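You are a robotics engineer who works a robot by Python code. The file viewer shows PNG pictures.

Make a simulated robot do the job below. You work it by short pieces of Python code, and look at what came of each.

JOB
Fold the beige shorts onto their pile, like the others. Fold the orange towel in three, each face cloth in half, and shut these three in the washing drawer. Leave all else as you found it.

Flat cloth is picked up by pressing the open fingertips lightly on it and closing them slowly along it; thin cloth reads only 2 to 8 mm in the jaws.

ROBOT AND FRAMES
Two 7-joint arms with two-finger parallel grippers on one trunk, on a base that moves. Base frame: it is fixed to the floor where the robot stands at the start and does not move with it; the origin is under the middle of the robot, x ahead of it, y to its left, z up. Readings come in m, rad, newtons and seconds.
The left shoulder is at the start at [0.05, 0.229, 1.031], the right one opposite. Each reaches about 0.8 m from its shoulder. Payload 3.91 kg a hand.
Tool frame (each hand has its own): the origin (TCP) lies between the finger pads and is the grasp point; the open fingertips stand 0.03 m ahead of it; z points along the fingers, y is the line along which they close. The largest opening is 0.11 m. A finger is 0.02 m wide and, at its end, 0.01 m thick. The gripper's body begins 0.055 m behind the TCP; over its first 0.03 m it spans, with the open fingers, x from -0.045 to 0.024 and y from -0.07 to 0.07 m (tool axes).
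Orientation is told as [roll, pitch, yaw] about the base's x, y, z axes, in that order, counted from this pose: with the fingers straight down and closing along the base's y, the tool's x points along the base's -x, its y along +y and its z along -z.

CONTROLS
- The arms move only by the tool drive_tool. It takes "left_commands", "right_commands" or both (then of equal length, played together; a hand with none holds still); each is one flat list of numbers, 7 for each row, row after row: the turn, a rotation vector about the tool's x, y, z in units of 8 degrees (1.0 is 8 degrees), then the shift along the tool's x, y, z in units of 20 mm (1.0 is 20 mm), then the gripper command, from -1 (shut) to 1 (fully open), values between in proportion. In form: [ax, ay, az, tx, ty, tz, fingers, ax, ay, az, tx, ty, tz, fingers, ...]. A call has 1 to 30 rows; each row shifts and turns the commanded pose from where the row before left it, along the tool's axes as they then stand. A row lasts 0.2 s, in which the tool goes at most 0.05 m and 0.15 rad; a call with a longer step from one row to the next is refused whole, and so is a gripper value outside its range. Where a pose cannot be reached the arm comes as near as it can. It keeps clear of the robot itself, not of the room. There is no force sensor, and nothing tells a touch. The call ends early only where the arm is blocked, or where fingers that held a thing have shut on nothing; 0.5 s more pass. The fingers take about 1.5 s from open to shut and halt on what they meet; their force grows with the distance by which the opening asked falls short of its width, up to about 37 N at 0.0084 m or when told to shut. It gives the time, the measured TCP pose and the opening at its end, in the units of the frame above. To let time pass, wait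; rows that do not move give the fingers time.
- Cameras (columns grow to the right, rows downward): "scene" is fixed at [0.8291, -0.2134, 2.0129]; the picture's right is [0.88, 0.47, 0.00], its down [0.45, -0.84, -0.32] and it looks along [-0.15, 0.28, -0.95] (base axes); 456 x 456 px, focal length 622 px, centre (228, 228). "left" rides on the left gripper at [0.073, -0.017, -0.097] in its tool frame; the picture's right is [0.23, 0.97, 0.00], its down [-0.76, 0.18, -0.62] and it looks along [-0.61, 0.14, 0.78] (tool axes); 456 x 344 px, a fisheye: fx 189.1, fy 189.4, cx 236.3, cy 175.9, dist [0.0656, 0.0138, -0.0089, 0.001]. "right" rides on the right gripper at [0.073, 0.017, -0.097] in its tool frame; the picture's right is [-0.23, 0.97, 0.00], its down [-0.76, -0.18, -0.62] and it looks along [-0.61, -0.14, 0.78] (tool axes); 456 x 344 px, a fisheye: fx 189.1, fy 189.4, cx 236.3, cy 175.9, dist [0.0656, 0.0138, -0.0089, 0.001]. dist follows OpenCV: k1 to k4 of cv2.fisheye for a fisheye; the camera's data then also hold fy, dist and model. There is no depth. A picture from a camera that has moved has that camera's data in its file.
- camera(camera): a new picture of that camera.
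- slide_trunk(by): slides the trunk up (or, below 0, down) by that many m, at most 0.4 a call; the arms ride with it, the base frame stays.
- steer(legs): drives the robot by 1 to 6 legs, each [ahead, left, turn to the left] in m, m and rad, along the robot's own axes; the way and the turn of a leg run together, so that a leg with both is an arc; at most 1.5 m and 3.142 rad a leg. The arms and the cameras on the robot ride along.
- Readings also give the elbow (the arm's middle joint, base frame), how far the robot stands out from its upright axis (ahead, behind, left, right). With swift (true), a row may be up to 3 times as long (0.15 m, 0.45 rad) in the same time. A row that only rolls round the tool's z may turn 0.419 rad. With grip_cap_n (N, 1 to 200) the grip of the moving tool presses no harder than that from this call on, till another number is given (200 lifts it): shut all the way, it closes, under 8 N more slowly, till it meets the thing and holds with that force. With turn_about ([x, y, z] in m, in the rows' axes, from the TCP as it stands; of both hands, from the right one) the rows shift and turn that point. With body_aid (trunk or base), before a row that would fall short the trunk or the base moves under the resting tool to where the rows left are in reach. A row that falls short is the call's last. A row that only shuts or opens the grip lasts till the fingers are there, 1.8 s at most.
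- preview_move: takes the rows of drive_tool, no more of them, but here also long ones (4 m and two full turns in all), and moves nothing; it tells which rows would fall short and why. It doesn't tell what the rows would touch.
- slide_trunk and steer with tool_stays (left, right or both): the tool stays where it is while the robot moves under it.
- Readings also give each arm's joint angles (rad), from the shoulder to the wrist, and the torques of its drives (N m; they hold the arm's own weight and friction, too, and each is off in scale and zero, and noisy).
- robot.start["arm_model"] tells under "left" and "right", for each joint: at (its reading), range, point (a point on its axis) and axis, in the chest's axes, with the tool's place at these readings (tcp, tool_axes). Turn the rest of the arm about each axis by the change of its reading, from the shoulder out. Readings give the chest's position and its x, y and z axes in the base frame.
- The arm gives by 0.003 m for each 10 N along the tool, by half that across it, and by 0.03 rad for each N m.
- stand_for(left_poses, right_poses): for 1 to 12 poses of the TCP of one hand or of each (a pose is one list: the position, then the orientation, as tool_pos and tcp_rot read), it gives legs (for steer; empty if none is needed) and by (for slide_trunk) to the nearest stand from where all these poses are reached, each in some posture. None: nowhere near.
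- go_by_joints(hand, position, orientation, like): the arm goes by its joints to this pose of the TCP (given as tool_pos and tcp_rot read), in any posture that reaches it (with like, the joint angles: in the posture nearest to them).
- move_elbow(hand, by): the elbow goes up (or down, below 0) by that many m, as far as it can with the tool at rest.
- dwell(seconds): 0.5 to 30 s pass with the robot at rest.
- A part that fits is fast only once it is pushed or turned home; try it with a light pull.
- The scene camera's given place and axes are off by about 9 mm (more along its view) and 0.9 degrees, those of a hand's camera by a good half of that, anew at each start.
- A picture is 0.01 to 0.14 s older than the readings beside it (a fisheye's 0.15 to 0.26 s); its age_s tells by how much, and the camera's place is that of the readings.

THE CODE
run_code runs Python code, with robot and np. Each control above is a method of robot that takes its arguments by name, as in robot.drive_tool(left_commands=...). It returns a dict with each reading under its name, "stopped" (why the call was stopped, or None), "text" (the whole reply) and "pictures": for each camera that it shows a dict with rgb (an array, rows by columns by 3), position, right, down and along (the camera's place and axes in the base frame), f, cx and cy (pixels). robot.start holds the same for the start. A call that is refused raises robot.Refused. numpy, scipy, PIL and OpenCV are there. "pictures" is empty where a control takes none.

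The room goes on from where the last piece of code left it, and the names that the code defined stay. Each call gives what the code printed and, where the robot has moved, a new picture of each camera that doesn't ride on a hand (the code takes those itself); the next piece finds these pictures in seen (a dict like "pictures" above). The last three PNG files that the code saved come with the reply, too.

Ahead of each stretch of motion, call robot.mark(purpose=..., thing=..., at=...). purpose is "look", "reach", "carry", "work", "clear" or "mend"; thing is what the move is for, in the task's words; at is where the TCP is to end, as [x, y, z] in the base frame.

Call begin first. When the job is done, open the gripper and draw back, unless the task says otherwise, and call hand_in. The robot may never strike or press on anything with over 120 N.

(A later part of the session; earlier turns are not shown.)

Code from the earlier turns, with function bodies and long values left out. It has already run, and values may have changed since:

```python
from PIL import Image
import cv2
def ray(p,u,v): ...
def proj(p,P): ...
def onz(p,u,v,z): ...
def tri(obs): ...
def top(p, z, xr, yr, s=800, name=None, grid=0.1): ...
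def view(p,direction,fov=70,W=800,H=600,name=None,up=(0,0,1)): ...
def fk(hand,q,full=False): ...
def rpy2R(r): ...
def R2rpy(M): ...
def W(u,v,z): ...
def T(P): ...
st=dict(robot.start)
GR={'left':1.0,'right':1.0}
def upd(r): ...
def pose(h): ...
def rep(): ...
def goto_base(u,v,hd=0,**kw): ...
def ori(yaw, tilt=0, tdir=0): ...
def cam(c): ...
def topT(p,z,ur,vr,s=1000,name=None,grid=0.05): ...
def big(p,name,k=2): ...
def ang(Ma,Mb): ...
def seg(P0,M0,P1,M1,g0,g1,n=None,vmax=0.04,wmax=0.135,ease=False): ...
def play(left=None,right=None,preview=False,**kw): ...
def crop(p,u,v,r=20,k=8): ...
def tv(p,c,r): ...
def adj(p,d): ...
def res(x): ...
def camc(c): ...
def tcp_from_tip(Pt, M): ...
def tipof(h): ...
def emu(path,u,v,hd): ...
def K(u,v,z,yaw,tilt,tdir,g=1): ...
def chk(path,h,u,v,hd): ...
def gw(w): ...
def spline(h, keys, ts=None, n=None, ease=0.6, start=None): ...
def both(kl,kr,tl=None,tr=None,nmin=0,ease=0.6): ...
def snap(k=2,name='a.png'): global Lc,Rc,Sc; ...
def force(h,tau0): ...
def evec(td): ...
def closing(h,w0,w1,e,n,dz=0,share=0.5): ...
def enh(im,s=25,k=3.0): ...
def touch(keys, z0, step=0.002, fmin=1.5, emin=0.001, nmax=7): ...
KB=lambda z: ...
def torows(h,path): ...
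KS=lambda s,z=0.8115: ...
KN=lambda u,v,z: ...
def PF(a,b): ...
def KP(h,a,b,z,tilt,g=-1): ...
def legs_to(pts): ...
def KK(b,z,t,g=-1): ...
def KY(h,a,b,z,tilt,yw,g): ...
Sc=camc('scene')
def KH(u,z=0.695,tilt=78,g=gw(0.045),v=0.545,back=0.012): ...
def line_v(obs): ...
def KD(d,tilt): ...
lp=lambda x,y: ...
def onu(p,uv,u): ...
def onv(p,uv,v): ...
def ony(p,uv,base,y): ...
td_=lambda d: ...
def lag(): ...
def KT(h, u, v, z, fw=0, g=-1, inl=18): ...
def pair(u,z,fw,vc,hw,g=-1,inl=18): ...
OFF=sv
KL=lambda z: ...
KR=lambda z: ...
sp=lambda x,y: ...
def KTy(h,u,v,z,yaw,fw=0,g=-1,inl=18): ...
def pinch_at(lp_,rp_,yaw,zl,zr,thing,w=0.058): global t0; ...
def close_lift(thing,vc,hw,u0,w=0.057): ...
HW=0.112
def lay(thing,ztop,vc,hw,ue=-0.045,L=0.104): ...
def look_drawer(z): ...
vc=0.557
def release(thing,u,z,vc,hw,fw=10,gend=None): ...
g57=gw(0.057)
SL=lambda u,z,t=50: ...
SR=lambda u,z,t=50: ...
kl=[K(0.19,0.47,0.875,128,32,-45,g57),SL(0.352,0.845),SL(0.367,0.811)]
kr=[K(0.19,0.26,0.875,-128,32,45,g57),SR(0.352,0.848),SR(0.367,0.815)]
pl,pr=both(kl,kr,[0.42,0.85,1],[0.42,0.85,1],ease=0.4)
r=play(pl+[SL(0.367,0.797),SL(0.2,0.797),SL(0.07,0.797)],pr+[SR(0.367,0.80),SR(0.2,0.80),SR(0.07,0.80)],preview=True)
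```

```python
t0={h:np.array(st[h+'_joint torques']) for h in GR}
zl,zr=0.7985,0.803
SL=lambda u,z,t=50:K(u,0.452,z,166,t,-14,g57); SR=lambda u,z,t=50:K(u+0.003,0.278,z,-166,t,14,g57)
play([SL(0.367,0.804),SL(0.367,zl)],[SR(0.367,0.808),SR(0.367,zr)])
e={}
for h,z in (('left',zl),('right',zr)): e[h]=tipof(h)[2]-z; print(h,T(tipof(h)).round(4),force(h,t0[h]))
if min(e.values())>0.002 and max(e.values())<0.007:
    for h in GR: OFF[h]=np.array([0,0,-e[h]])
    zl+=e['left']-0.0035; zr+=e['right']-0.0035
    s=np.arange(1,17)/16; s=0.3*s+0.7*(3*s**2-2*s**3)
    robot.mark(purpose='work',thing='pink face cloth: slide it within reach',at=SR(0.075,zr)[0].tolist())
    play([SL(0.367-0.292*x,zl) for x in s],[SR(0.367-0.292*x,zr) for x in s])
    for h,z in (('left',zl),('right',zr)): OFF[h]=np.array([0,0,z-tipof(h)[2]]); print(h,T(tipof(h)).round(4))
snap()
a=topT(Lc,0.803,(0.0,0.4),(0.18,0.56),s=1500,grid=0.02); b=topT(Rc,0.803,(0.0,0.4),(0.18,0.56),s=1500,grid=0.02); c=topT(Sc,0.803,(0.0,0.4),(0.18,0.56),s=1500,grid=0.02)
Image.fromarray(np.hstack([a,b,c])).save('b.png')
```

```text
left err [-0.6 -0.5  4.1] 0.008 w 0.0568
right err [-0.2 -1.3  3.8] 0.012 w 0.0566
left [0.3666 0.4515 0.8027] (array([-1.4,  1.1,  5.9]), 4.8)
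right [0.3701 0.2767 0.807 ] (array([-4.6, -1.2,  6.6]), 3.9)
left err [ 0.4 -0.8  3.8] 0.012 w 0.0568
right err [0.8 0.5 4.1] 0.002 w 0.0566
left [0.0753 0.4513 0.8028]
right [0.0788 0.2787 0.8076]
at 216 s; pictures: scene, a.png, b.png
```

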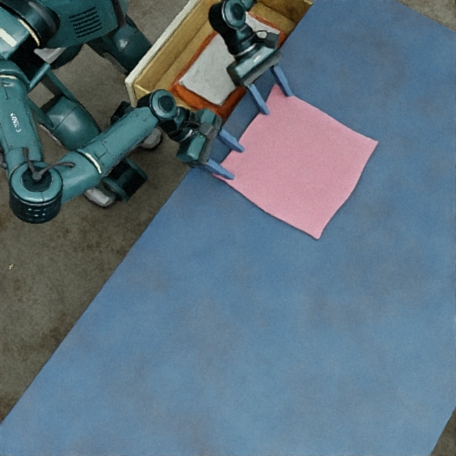

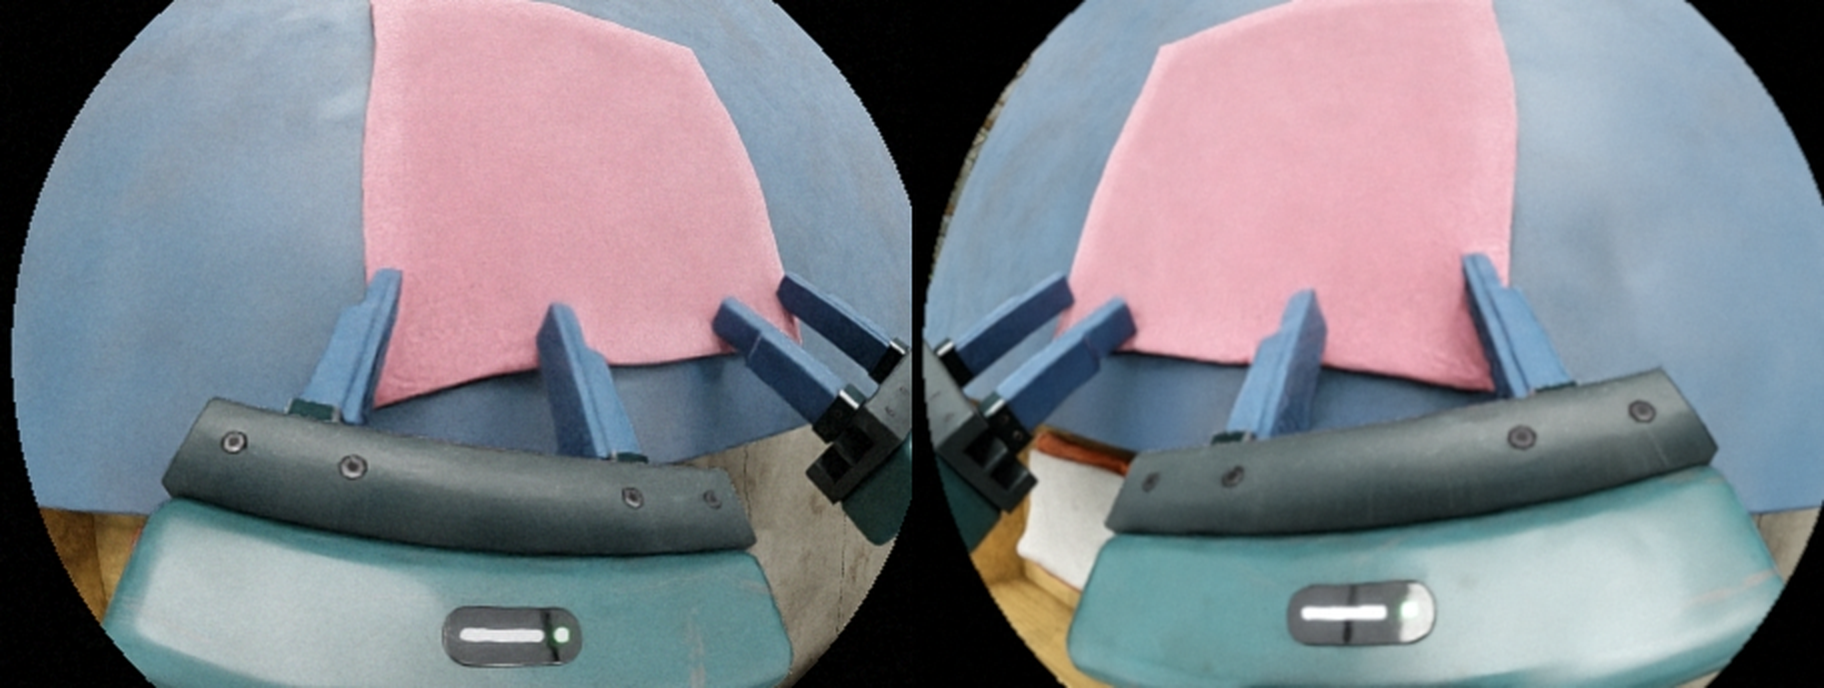

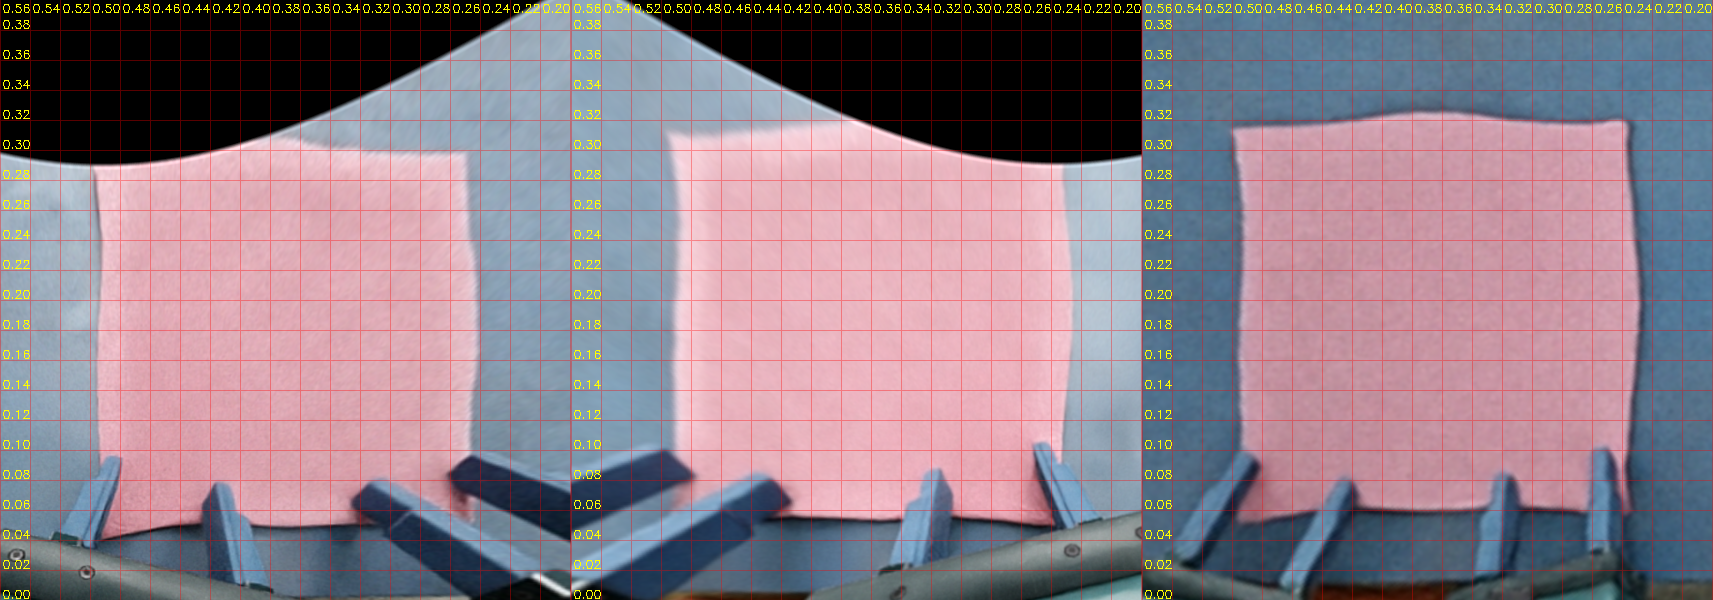

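```python
lp_,rp_,yw=(0.181,0.468),(0.185,0.254),0.8; zl,zr=0.797,0.8015
KL=lambda z:KTy('left',*lp_,z,yw,0,g57); KR=lambda z:KTy('right',*rp_,z,yw,0,g57)
kl=[SL(0.08,0.83,48),K(0.135,0.468,0.855,125,28,-52,g57),KL(0.83),KL(zl+0.009)]; kr=[SR(0.08,0.834,48),K(0.138,0.256,0.858,-125,28,52,g57),KR(0.834),KR(zr+0.009)]
pl,pr=both(kl,kr,[0.13,0.5,0.86,1],[0.13,0.5,0.86,1],ease=0.25); print(len(pl))
r=play(pl,pr,preview=True)
if 'every row' in r['text']:
    robot.mark(purpose='reach',thing='pink face cloth: middle line',at=KR(zr)[0].tolist())
    play(pl,pr); OFF['left']=np.zeros(3); OFF['right']=np.zeros(3); rep(); snap()
    a=topT(Lc,0.801,(0.0,0.4),(0.18,0.56),s=1500,grid=0.02); b=topT(Rc,0.805,(0.0,0.4),(0.18,0.56),s=1500,grid=0.02); c=topT(Sc,0.803,(0.0,0.4),(0.18,0.56),s=1500,grid=0.02)
    Image.fromarray(np.hstack([a,b,c])).save('b.png')
```

```text
17
every row is in reach
left err [-0.4 -1.1  3.5] 0.007 w 0.0568
right err [-1.   0.5  0.1] 0.006 w 0.0566
t 220.0 base [0.1056, 0.3987, -0.084] T [-0.416  0.362] chest [0.1043, 0.3988, 1.0293]
left T [0.1807 0.4685 0.8405] z [-0.03 -0.3  -0.95] x [-0.08 -0.95  0.31] w 0.0568 q [ 1.49  0.37 -1.43  1.01 -1.44  1.44 -0.95] tau [14.8, -0.18, 5.9, 0.8, 0.14, -0.3, -0.07]
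right T [0.184  0.2528 0.8416] z [ 0.02  0.3  -0.95] x [0.08 0.95 0.31] w 0.0566 q [ 1.66  0.37 -1.79  0.99 -1.13  1.3  -1.03] tau [16.94, -0.43, 4.2, -1.08, 0.16, -0.24, -0.07]
at 220 s; pictures: scene, a.png, b.png
```

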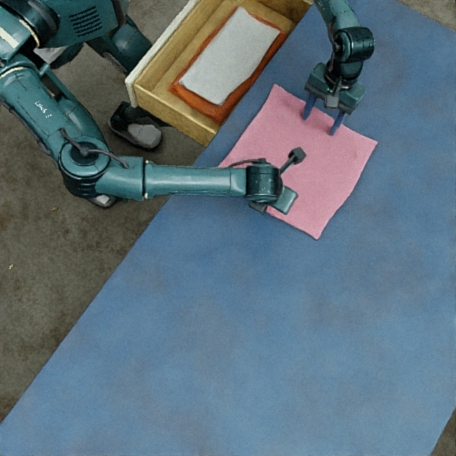

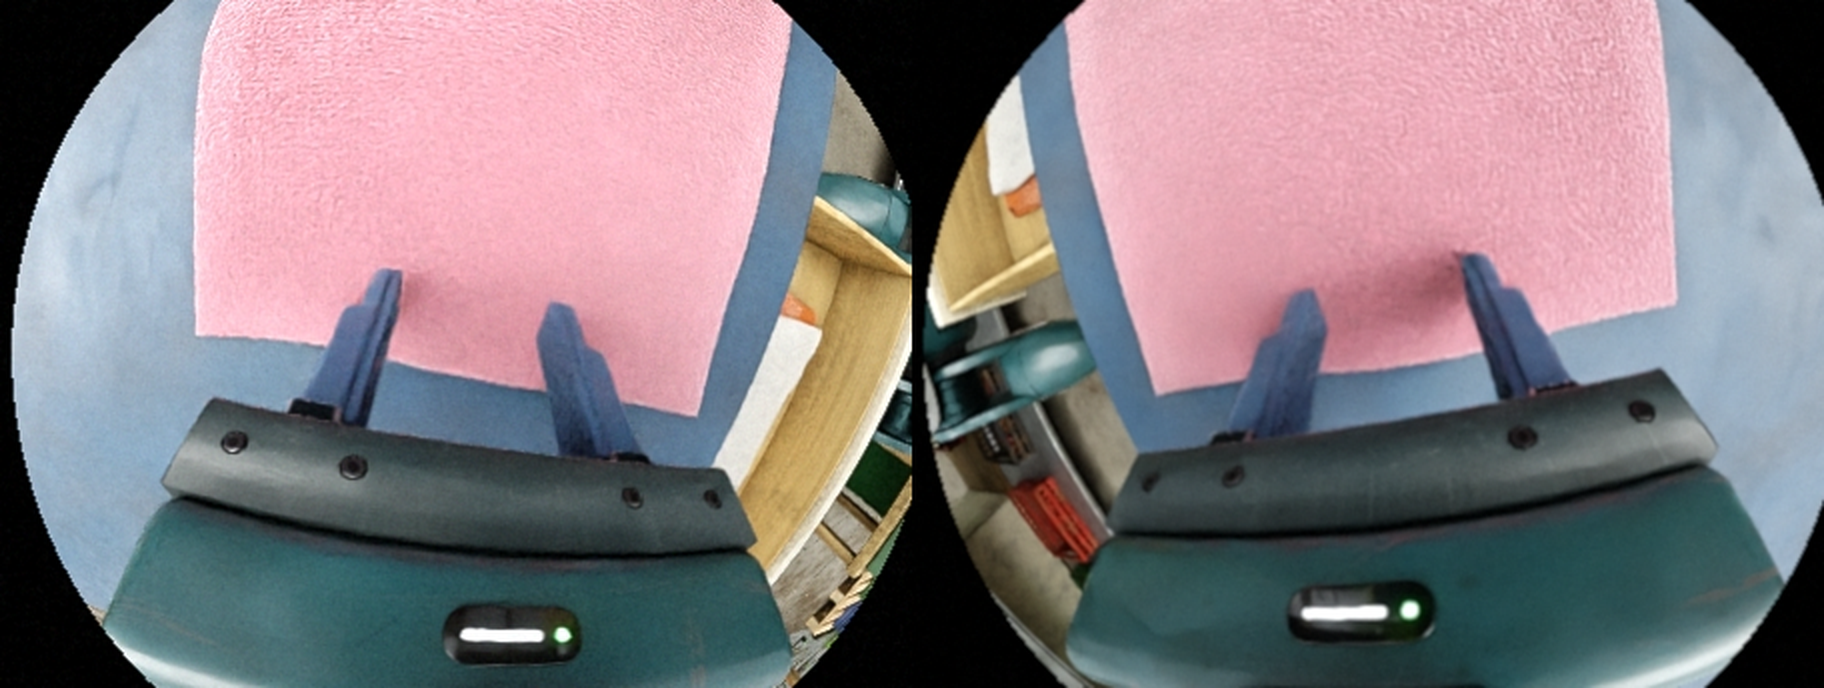

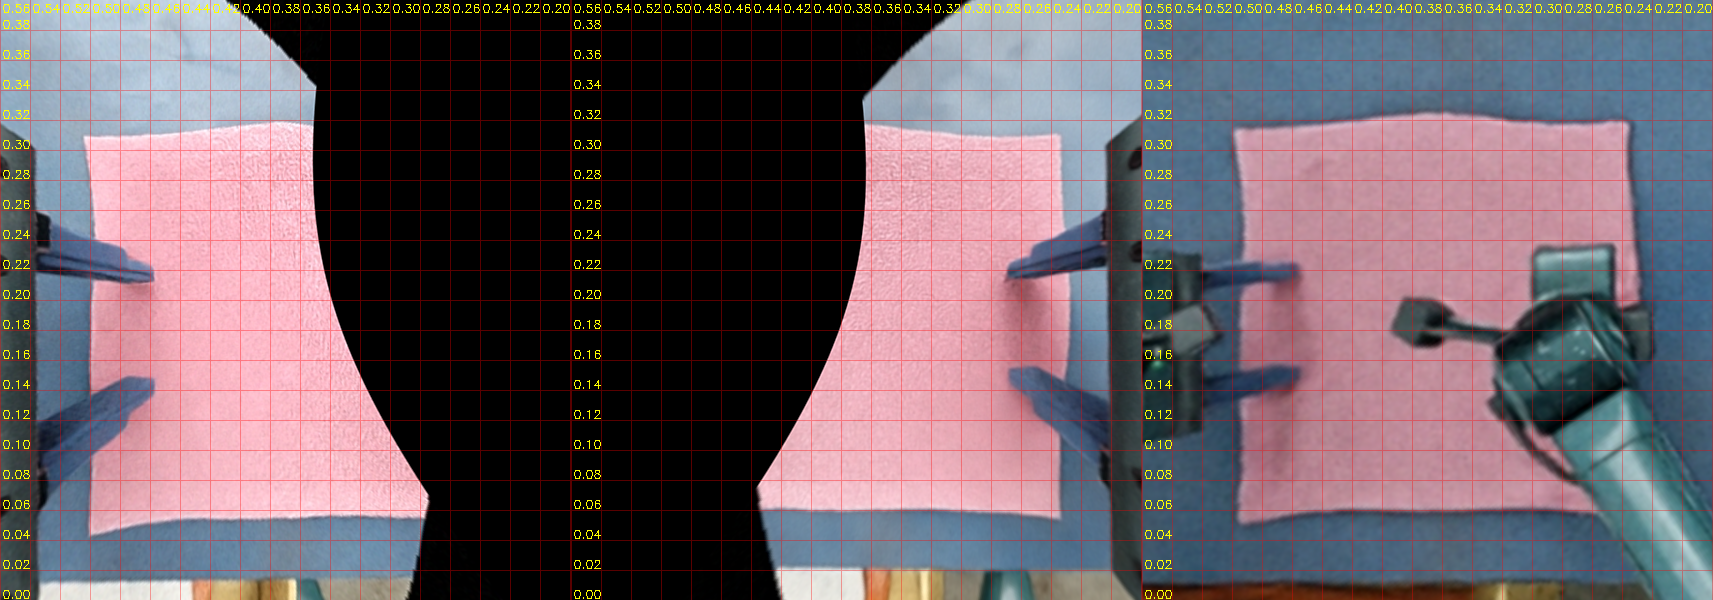

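```python
t0={h:np.array(st[h+'_joint torques']) for h in GR}
play([KL(zl+0.005),KL(zl)],[KR(zr+0.004),KR(zr)])
e={}
for h,z in (('left',zl),('right',zr)): e[h]=tipof(h)[2]-z; print(h,T(tipof(h)).round(4),force(h,t0[h]))
HW=0.1075
if min(e.values())>0.002:
    ok=close_lift('pink face cloth',0.361,HW,0.183)
    if ok and min(st['left_grip_width'],st['right_grip_width'])>0.0015:
        robot.mark(purpose='carry',thing='pink face cloth to the washing drawer',at=W(-0.07,0.45,0.985).tolist())
        goto_base(-0.592,0.56,0)
rep(); snap(); Image.fromarray(Sc['rgb'][0:160,110:380]).resize((1350,800),Image.LANCZOS).save('c.png')
```

```text
left err [-0.4  1.1  3.5] 0.009 w 0.0568
right err [ 0.2 -0.4  4.7] 0.002 w 0.0566
left [0.1806 0.4688 0.8005] (array([ 0.3, -0. ,  5.7]), 5.8)
right [0.1853 0.2536 0.8062] (array([-1.1, -0.3,  5.8]), 5.2)
left err [ 0.3 -1.2 -0.1] 0.007 w 0.0074
right err [0.  0.4 0. ] 0.008 w 0.0067
left err [ 1.1 -0.1  0.1] 0.005 w 0.0074
right err [1.7 0.5 1. ] 0.013 w 0.0063
t 235.6 base [-0.0532, 0.6169, -0.091] T [-0.595  0.565] chest [-0.0524, 0.6168, 1.0308]
left T [-0.074   0.6693  0.9835] z [-0.03 -0.31 -0.95] x [-0.09 -0.95  0.31] w 0.0074 q [ 1.71  0.54 -1.35  1.4  -1.3   1.64 -0.66] tau [13.27, -0.85, 6.56, -0.98, 0.01, -0.01, -0.11]
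right T [-0.0751  0.4515  0.9877] z [ 0.02  0.3  -0.95] x [0.09 0.95 0.3 ] w 0.0063 q [ 1.97  0.56 -1.74  1.39 -1.03  1.45 -0.75] tau [14.56, -0.46, 4.81, -2.47, -0.02, 0.07, -0.11]
at 237 s; pictures: scene, b.png, a.png, c.png
```

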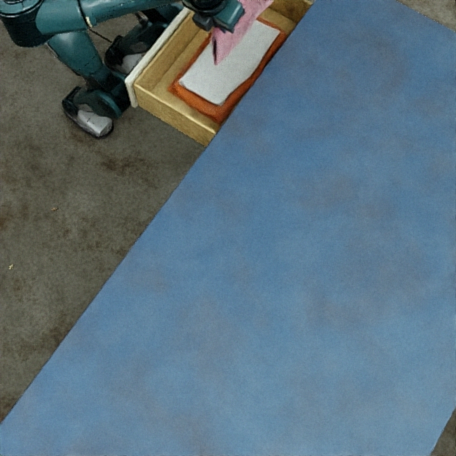

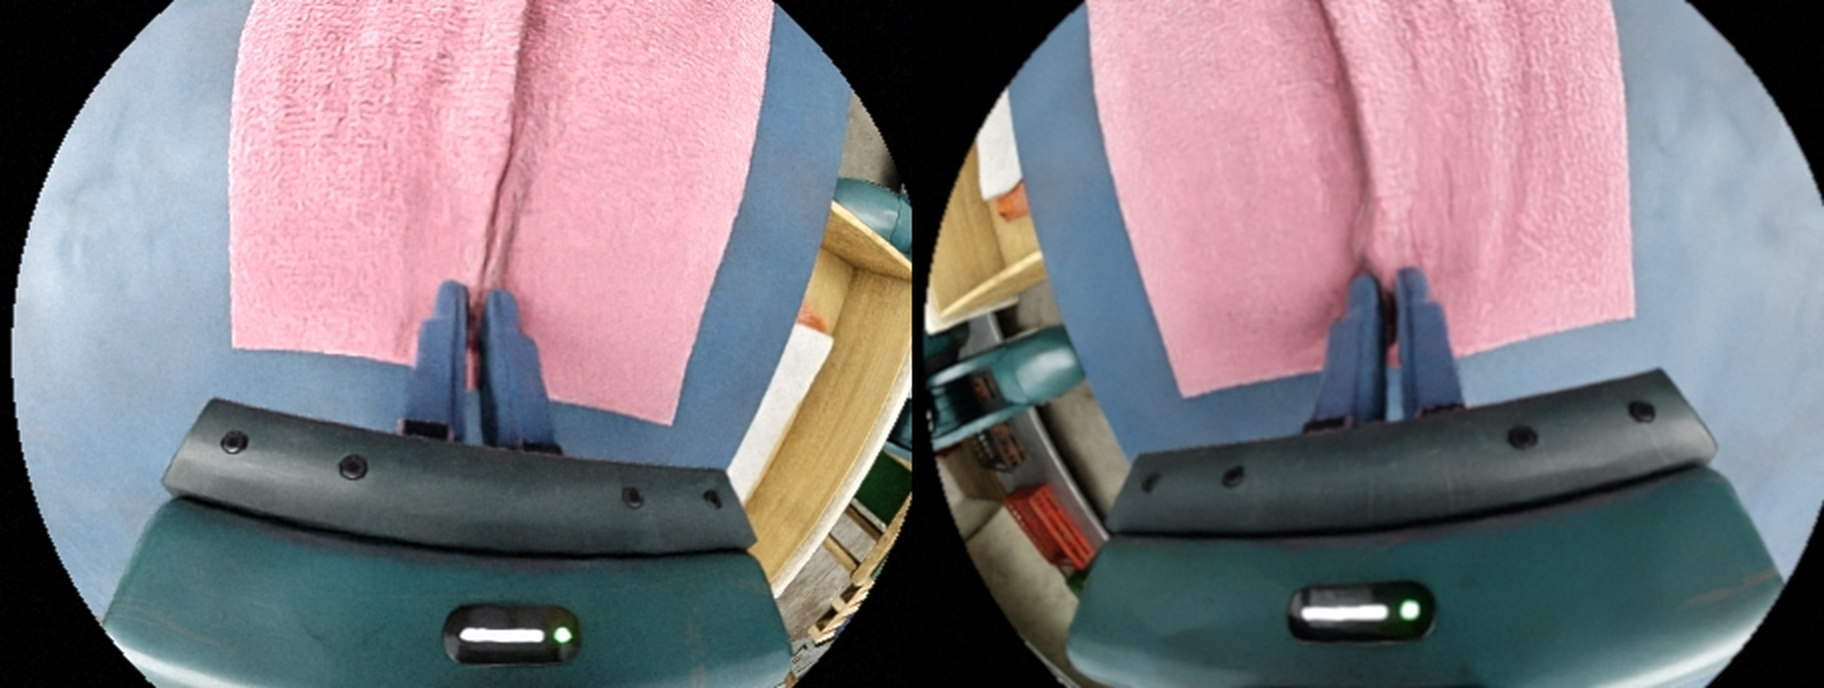

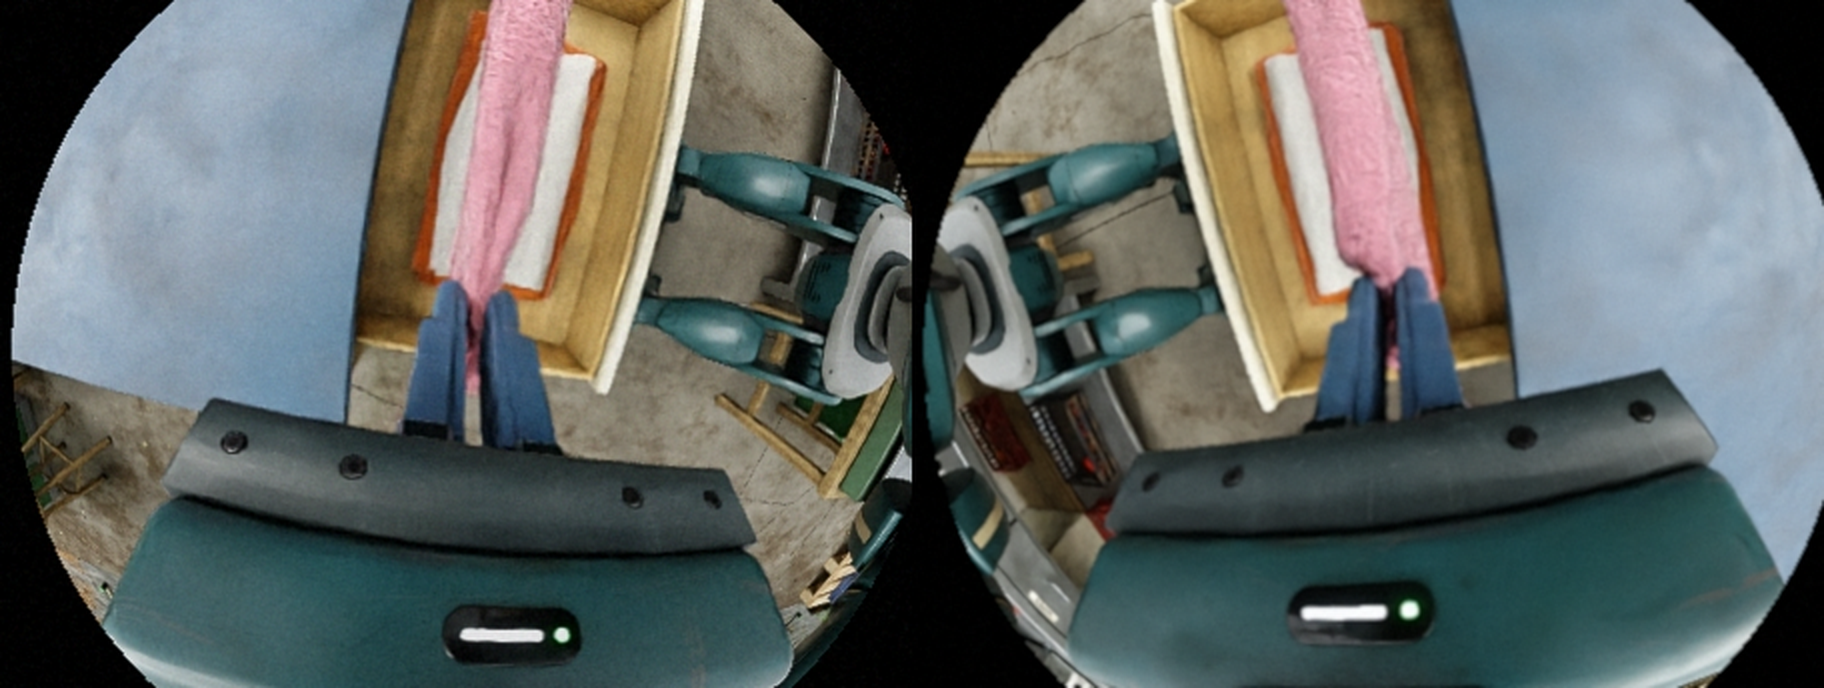

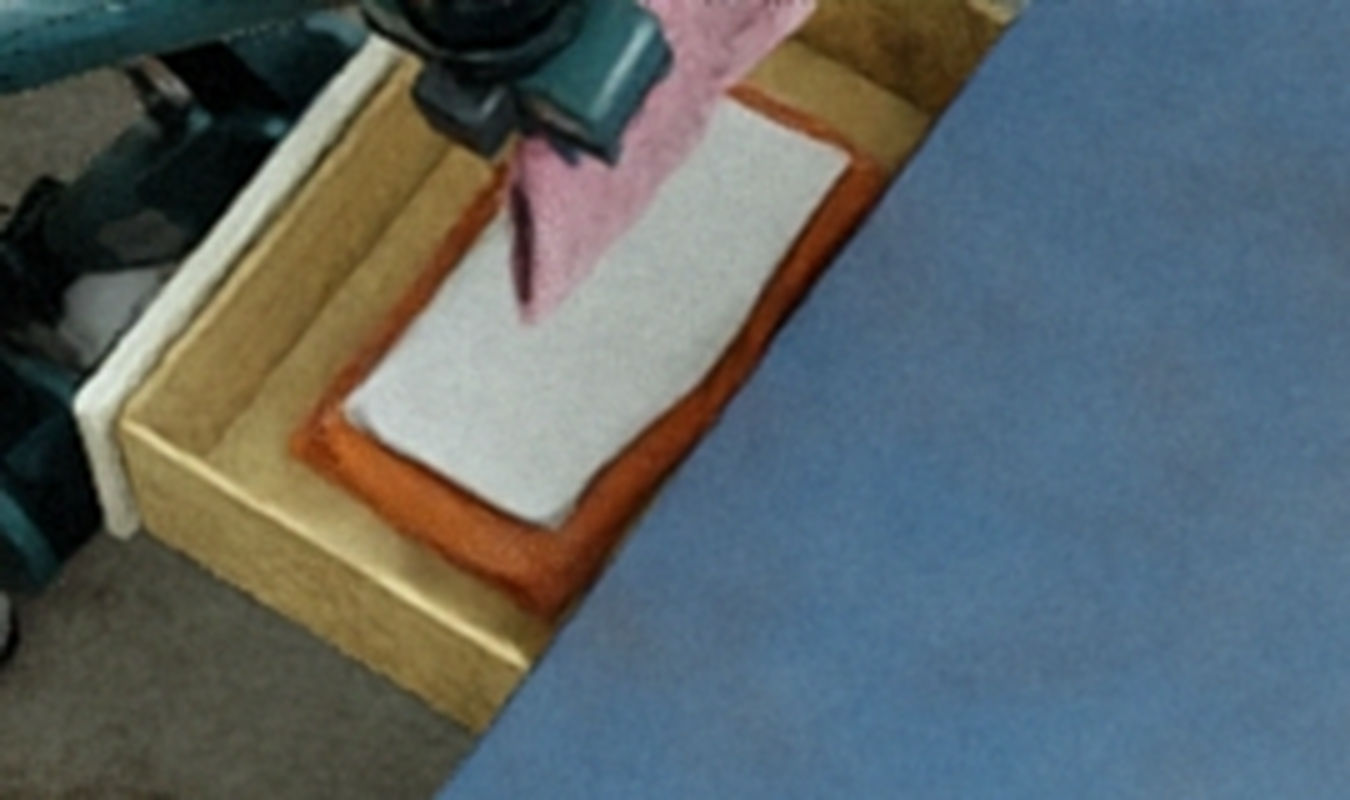

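```python
vc=0.558
lay('pink face cloth',0.695,vc,HW,ue=-0.048,L=0.102); look_drawer(0.70)
```

```text
every row is in reach
left err [-1.  -0.4 -0.5] 0.004 w 0.0072
right err [0.1 0.1 0.4] 0.003 w 0.0063
t 242.2 base [-0.0534, 0.6172, -0.091] T [-0.595  0.565] chest [-0.0524, 0.617, 1.029]
left T [-0.1623  0.6656  0.7431] z [ 0.14 -0.29 -0.95] x [-0.14 -0.95  0.27] w 0.0072 q [ 1.3   0.75 -1.6   1.96 -1.9   1.13 -0.36] tau [9.63, -0.09, 6.46, 0.92, -0.24, -0.31, -0.12]
right T [-0.1613  0.45    0.747 ] z [ 0.19  0.26 -0.95] x [0.04 0.96 0.27] w 0.0063 q [ 1.69  0.72 -2.06  1.97 -1.74  0.83 -0.3 ] tau [11.86, 0.16, 4.5, -0.24, -0.18, -0.19, -0.11]
at 242 s; pictures: scene, a.png, b.png, c.png
```

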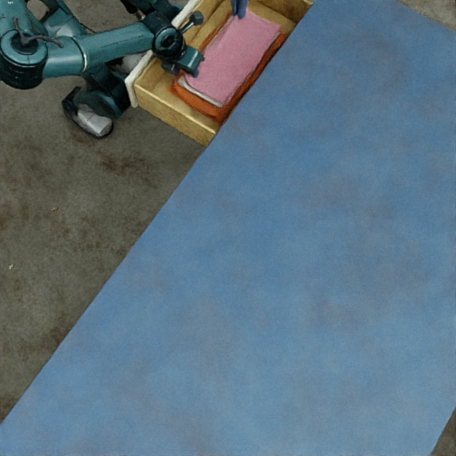

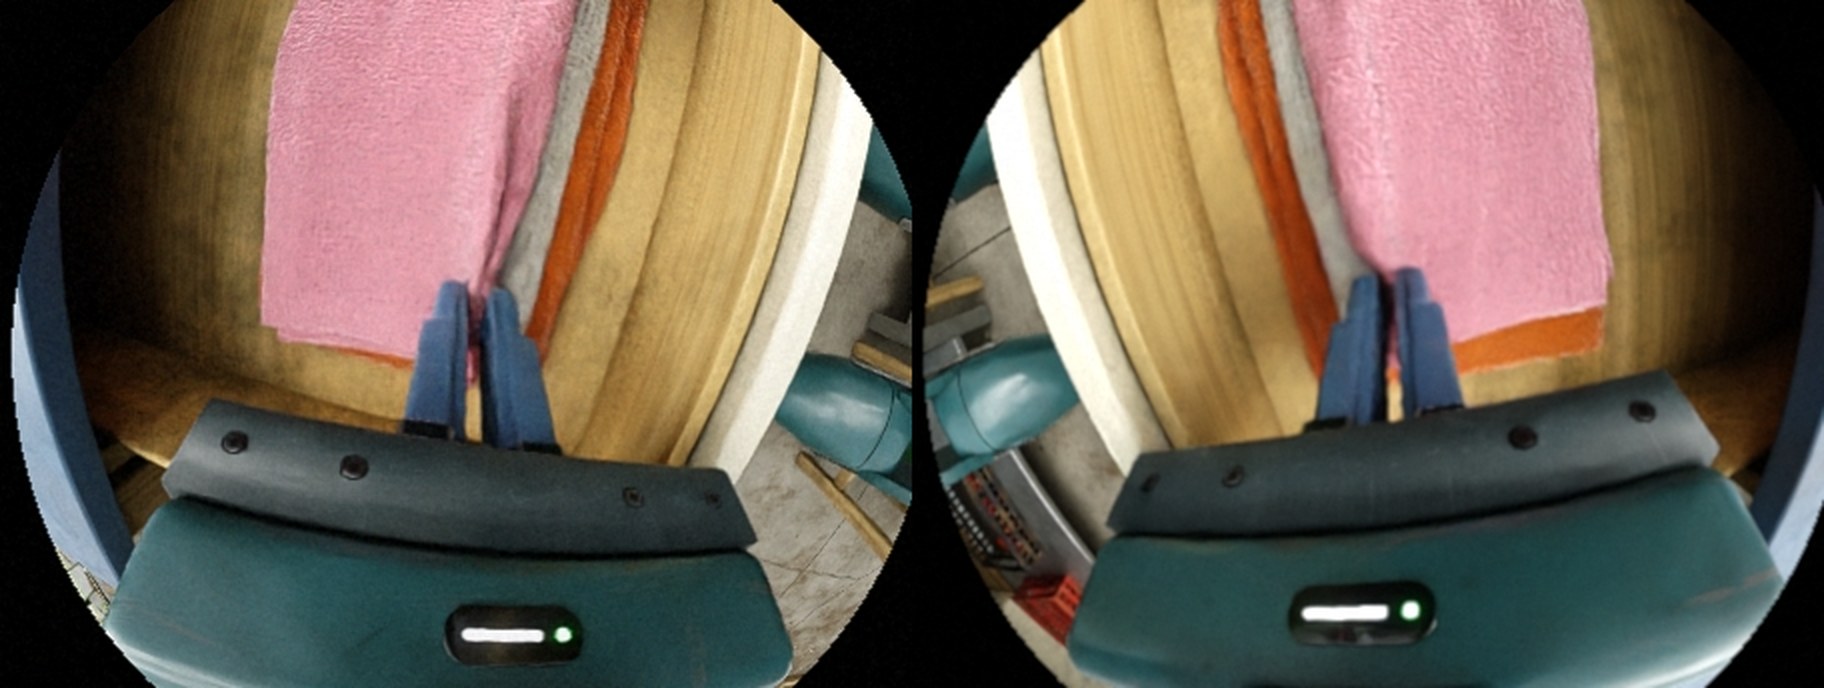

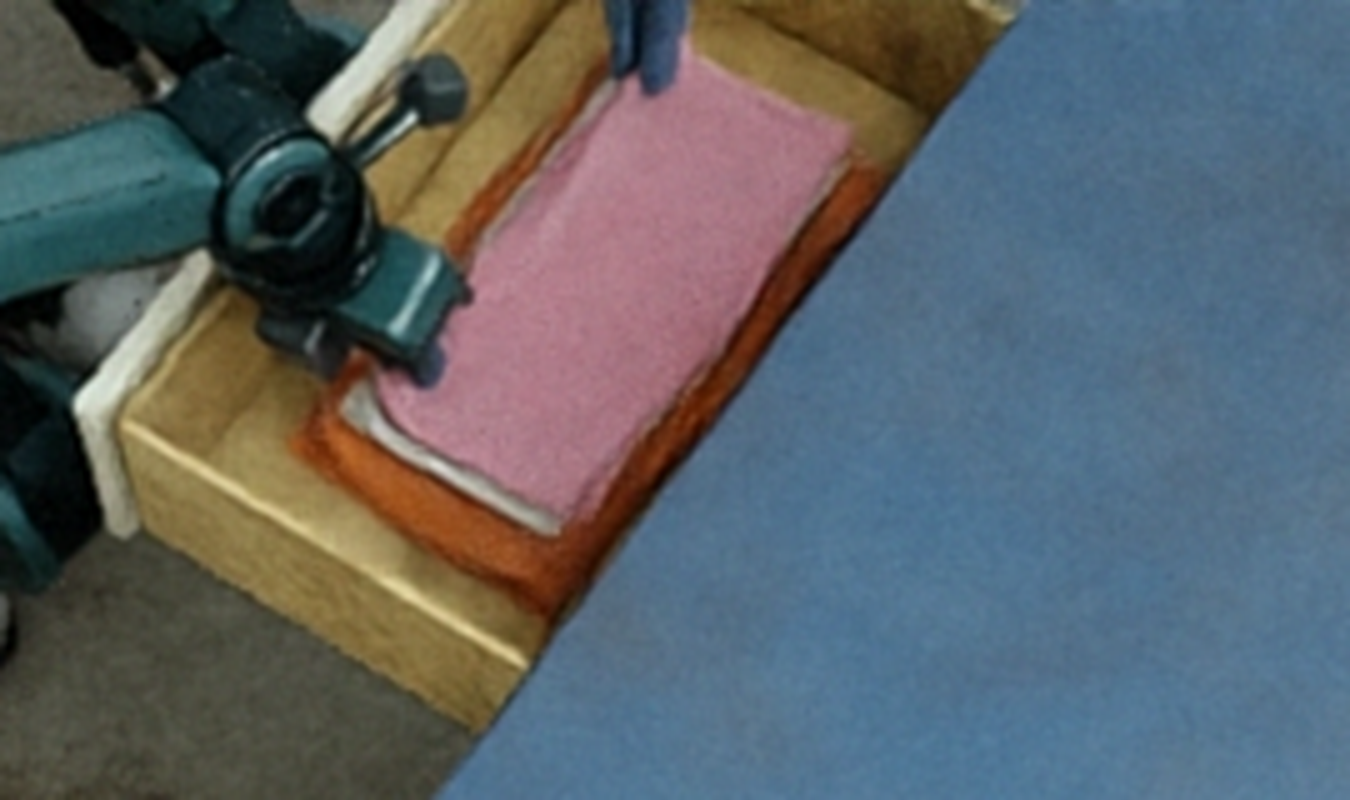

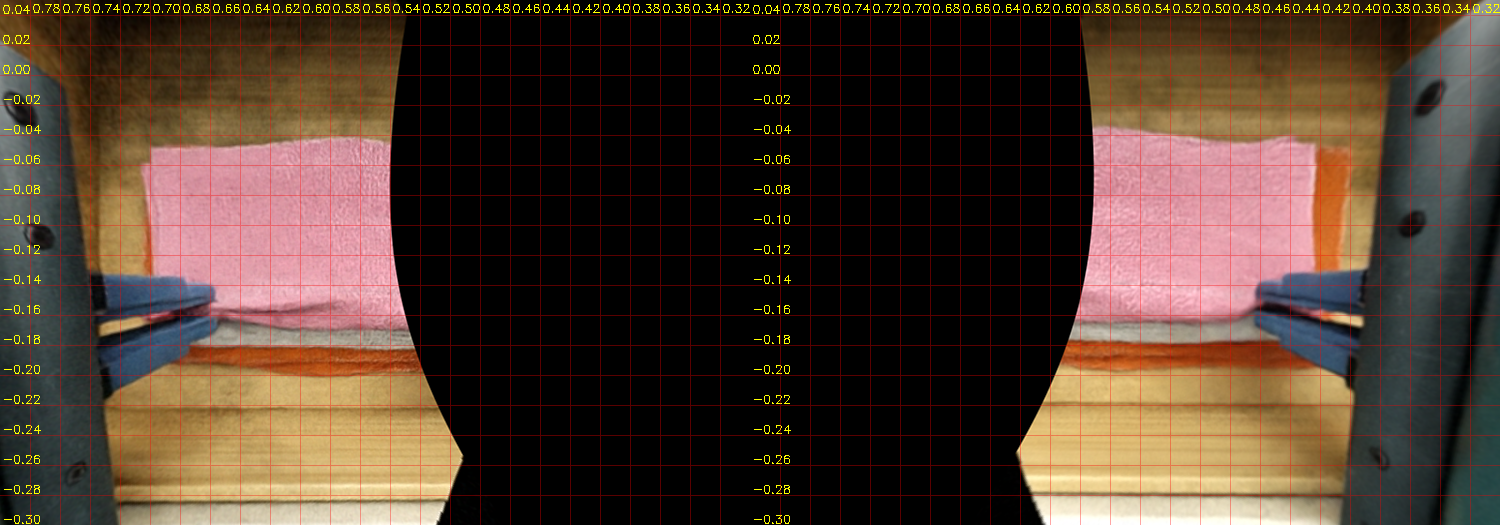

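```python
release('pink face cloth',-0.152,0.715,vc,HW); look_drawer(0.705)
Image.fromarray(enh(cv2.resize(Sc['rgb'][0:130,160:300],None,fx=8,fy=8,interpolation=cv2.INTER_CUBIC),40,1.5)).save('b.png')
```

```text
left err [-0.  -0.   0.7] 0.006 w 0.0572
right err [-0.2 -0.1 -0.9] 0.007 w 0.057
t 245.1 base [-0.0534, 0.6172, -0.091] T [-0.595  0.565] chest [-0.0526, 0.617, 1.0308]
left T [-0.1274  0.6671  0.8792] z [ 0.14 -0.33 -0.93] x [-0.14 -0.94  0.31] w 0.0572 q [ 1.52  0.74 -1.43  1.88 -1.59  1.32 -0.46] tau [10.62, -0.16, 6.94, -0.08, -0.08, -0.43, -0.1]
right T [-0.1276  0.4487  0.8806] z [ 0.19  0.29 -0.94] x [0.04 0.95 0.3 ] w 0.057 q [ 1.9   0.75 -1.89  1.89 -1.37  1.06 -0.51] tau [12.29, -1.8, 5.01, -1.49, -0.14, -0.46, -0.09]
at 245 s; pictures: scene, a.png, c.png, b.png
```

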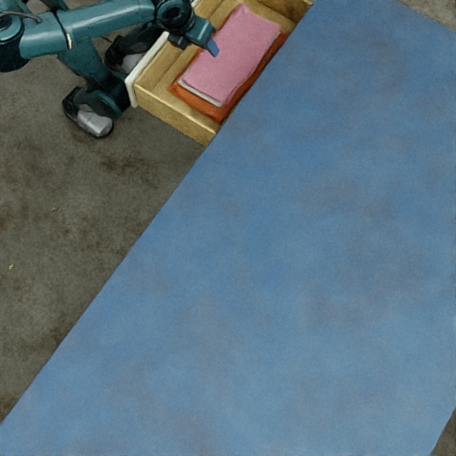

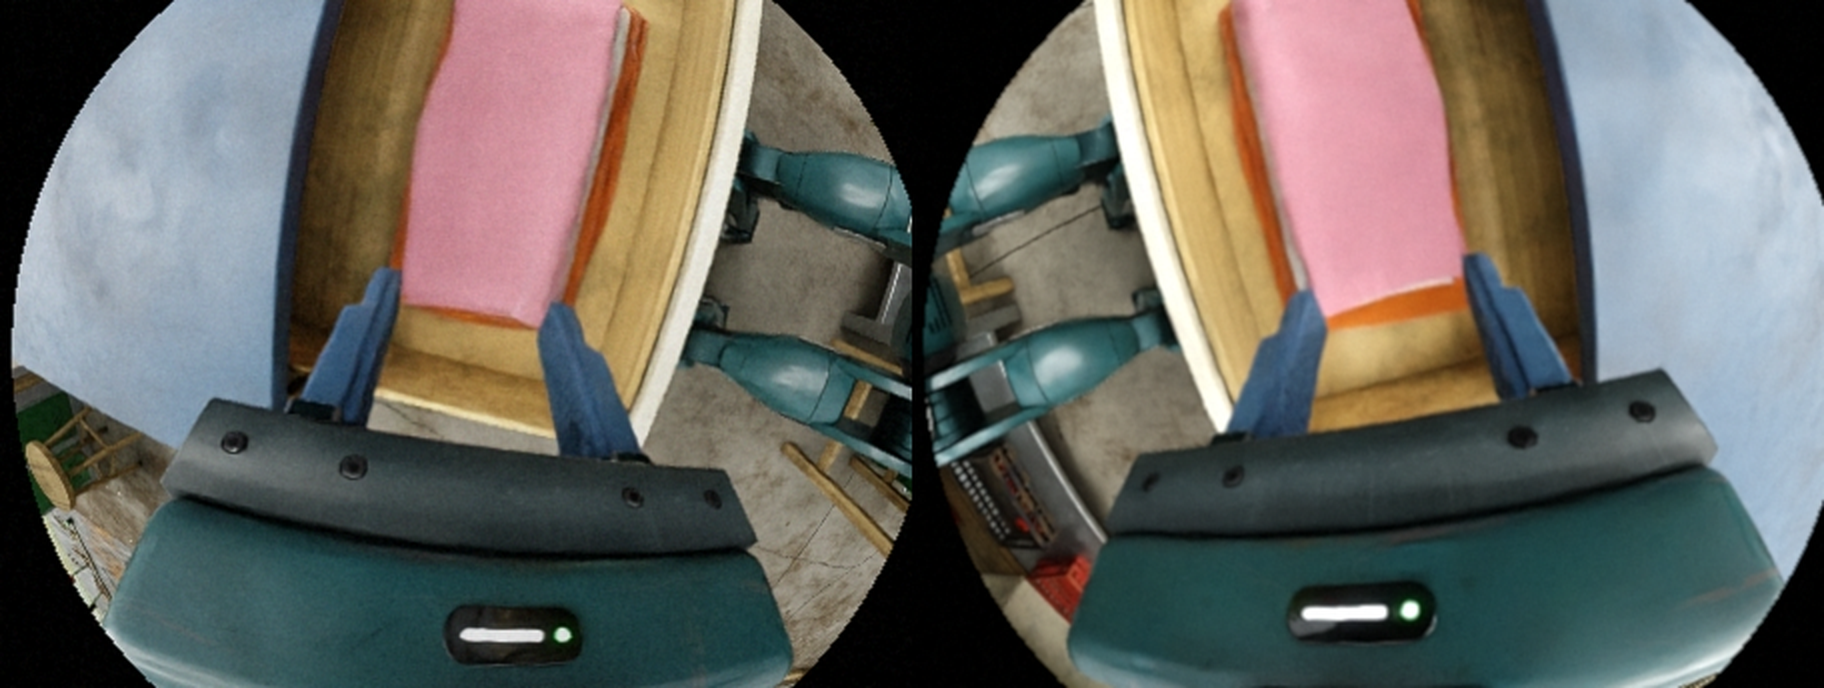

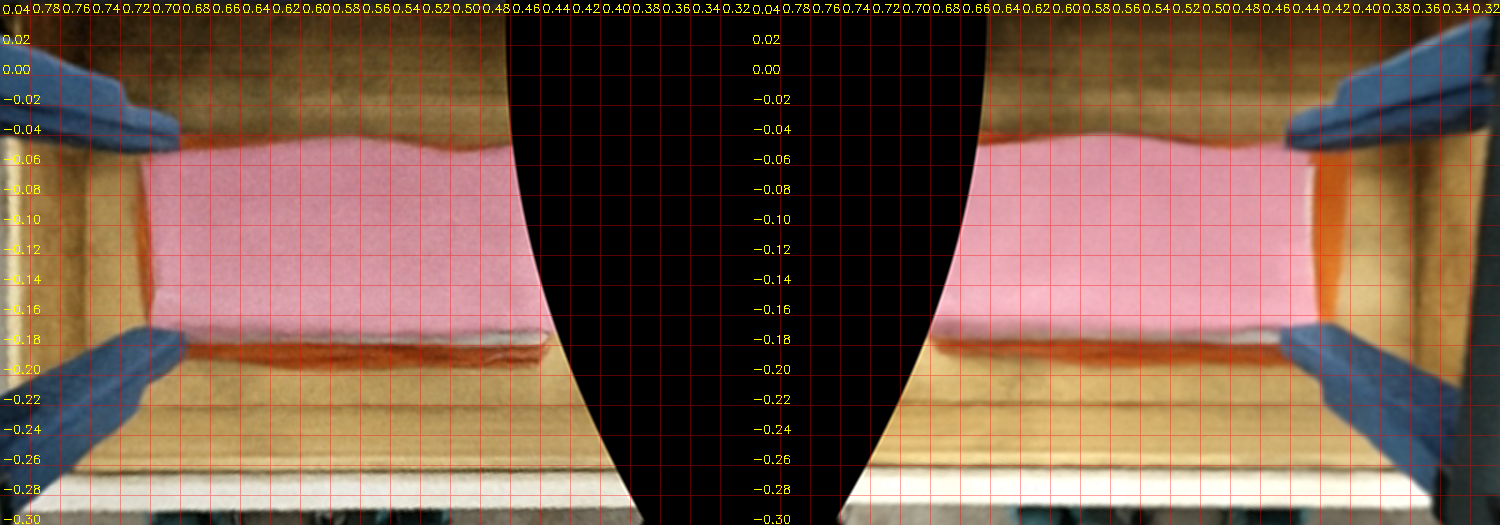

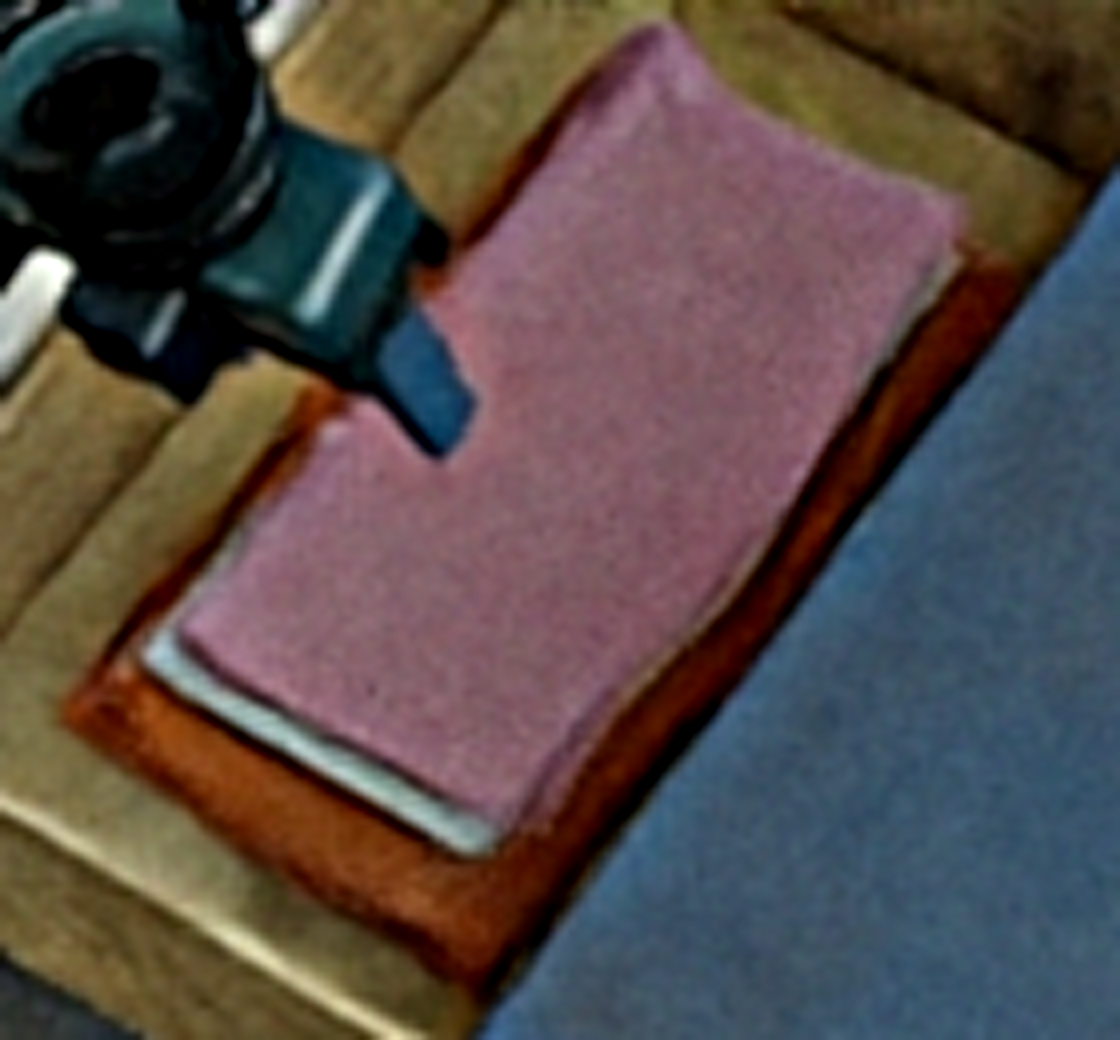

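```python
UB=-0.295; ZB=0.7056
robot.mark(purpose='reach',thing='washing drawer handle',at=KH(UB,ZB,44)[0].tolist())
goto_base(-0.70,0.65,0)
gO=gw(0.032)
def KB2(u,z,tilt,g): M=ori(-90,tilt,0); return (W(u,0.544,z)-0.03*M[:,2],M,g)
kr=[KB2(-0.305,0.815,24,gO),KB2(-0.318,0.755,38,gO),KH(UB,ZB,44,gO,v=0.544,back=0.052)]
pr=spline('right',kr,[0.45,0.8,1],n=10,ease=0.5)
r=play(right=pr+[KH(UB,ZB,44,gO,v=0.544,back=0.013),KH(-0.16,ZB,50,gO,v=0.544,back=0.013),KH(-0.03,ZB,53,gO,v=0.544,back=0.013)],preview=True)
if 'every row' in r['text']:
    play(right=pr); rep(); snap()
    im=cv2.resize(Rc['rgb'],None,fx=3,fy=3,interpolation=cv2.INTER_CUBIC)
    for v in (0.515,0.53,0.545,0.56,0.575):
        uv=proj(Rc,W(UB,v,ZB))+[3.0,0]; cv2.circle(im,tuple(((uv+0.33)*3).astype(int)),3,(255,0,0),-1)
    Image.fromarray(im[100:700,500:1100]).resize((1000,1000)).save('b.png')
```

```text
every row is in reach
right err [0.3 0.6 0.8] 0.004 w 0.0319
t 249.8 base [-0.1494, 0.709, -0.095] T [-0.699  0.648] chest [-0.1491, 0.7111, 1.0308]
left T [-0.2325  0.7519  0.8791] z [ 0.14 -0.33 -0.93] x [-0.14 -0.94  0.31] w 0.0572 q [ 1.52  0.74 -1.43  1.88 -1.59  1.32 -0.46] tau [10.8, -0.52, 6.92, -0.21, -0.09, -0.43, -0.09]
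right T [-0.3308  0.5446  0.7438] z [ 0.69 -0.07 -0.72] x [ 0.09  1.   -0.  ] w 0.0319 q [ 1.66  0.39 -2.32  2.36 -2.71  1.49  0.72] tau [11.34, 0.08, 3.22, 1.33, -0.56, 0.48, -0.14]
at 250 s; pictures: scene, a.png, b.png
```

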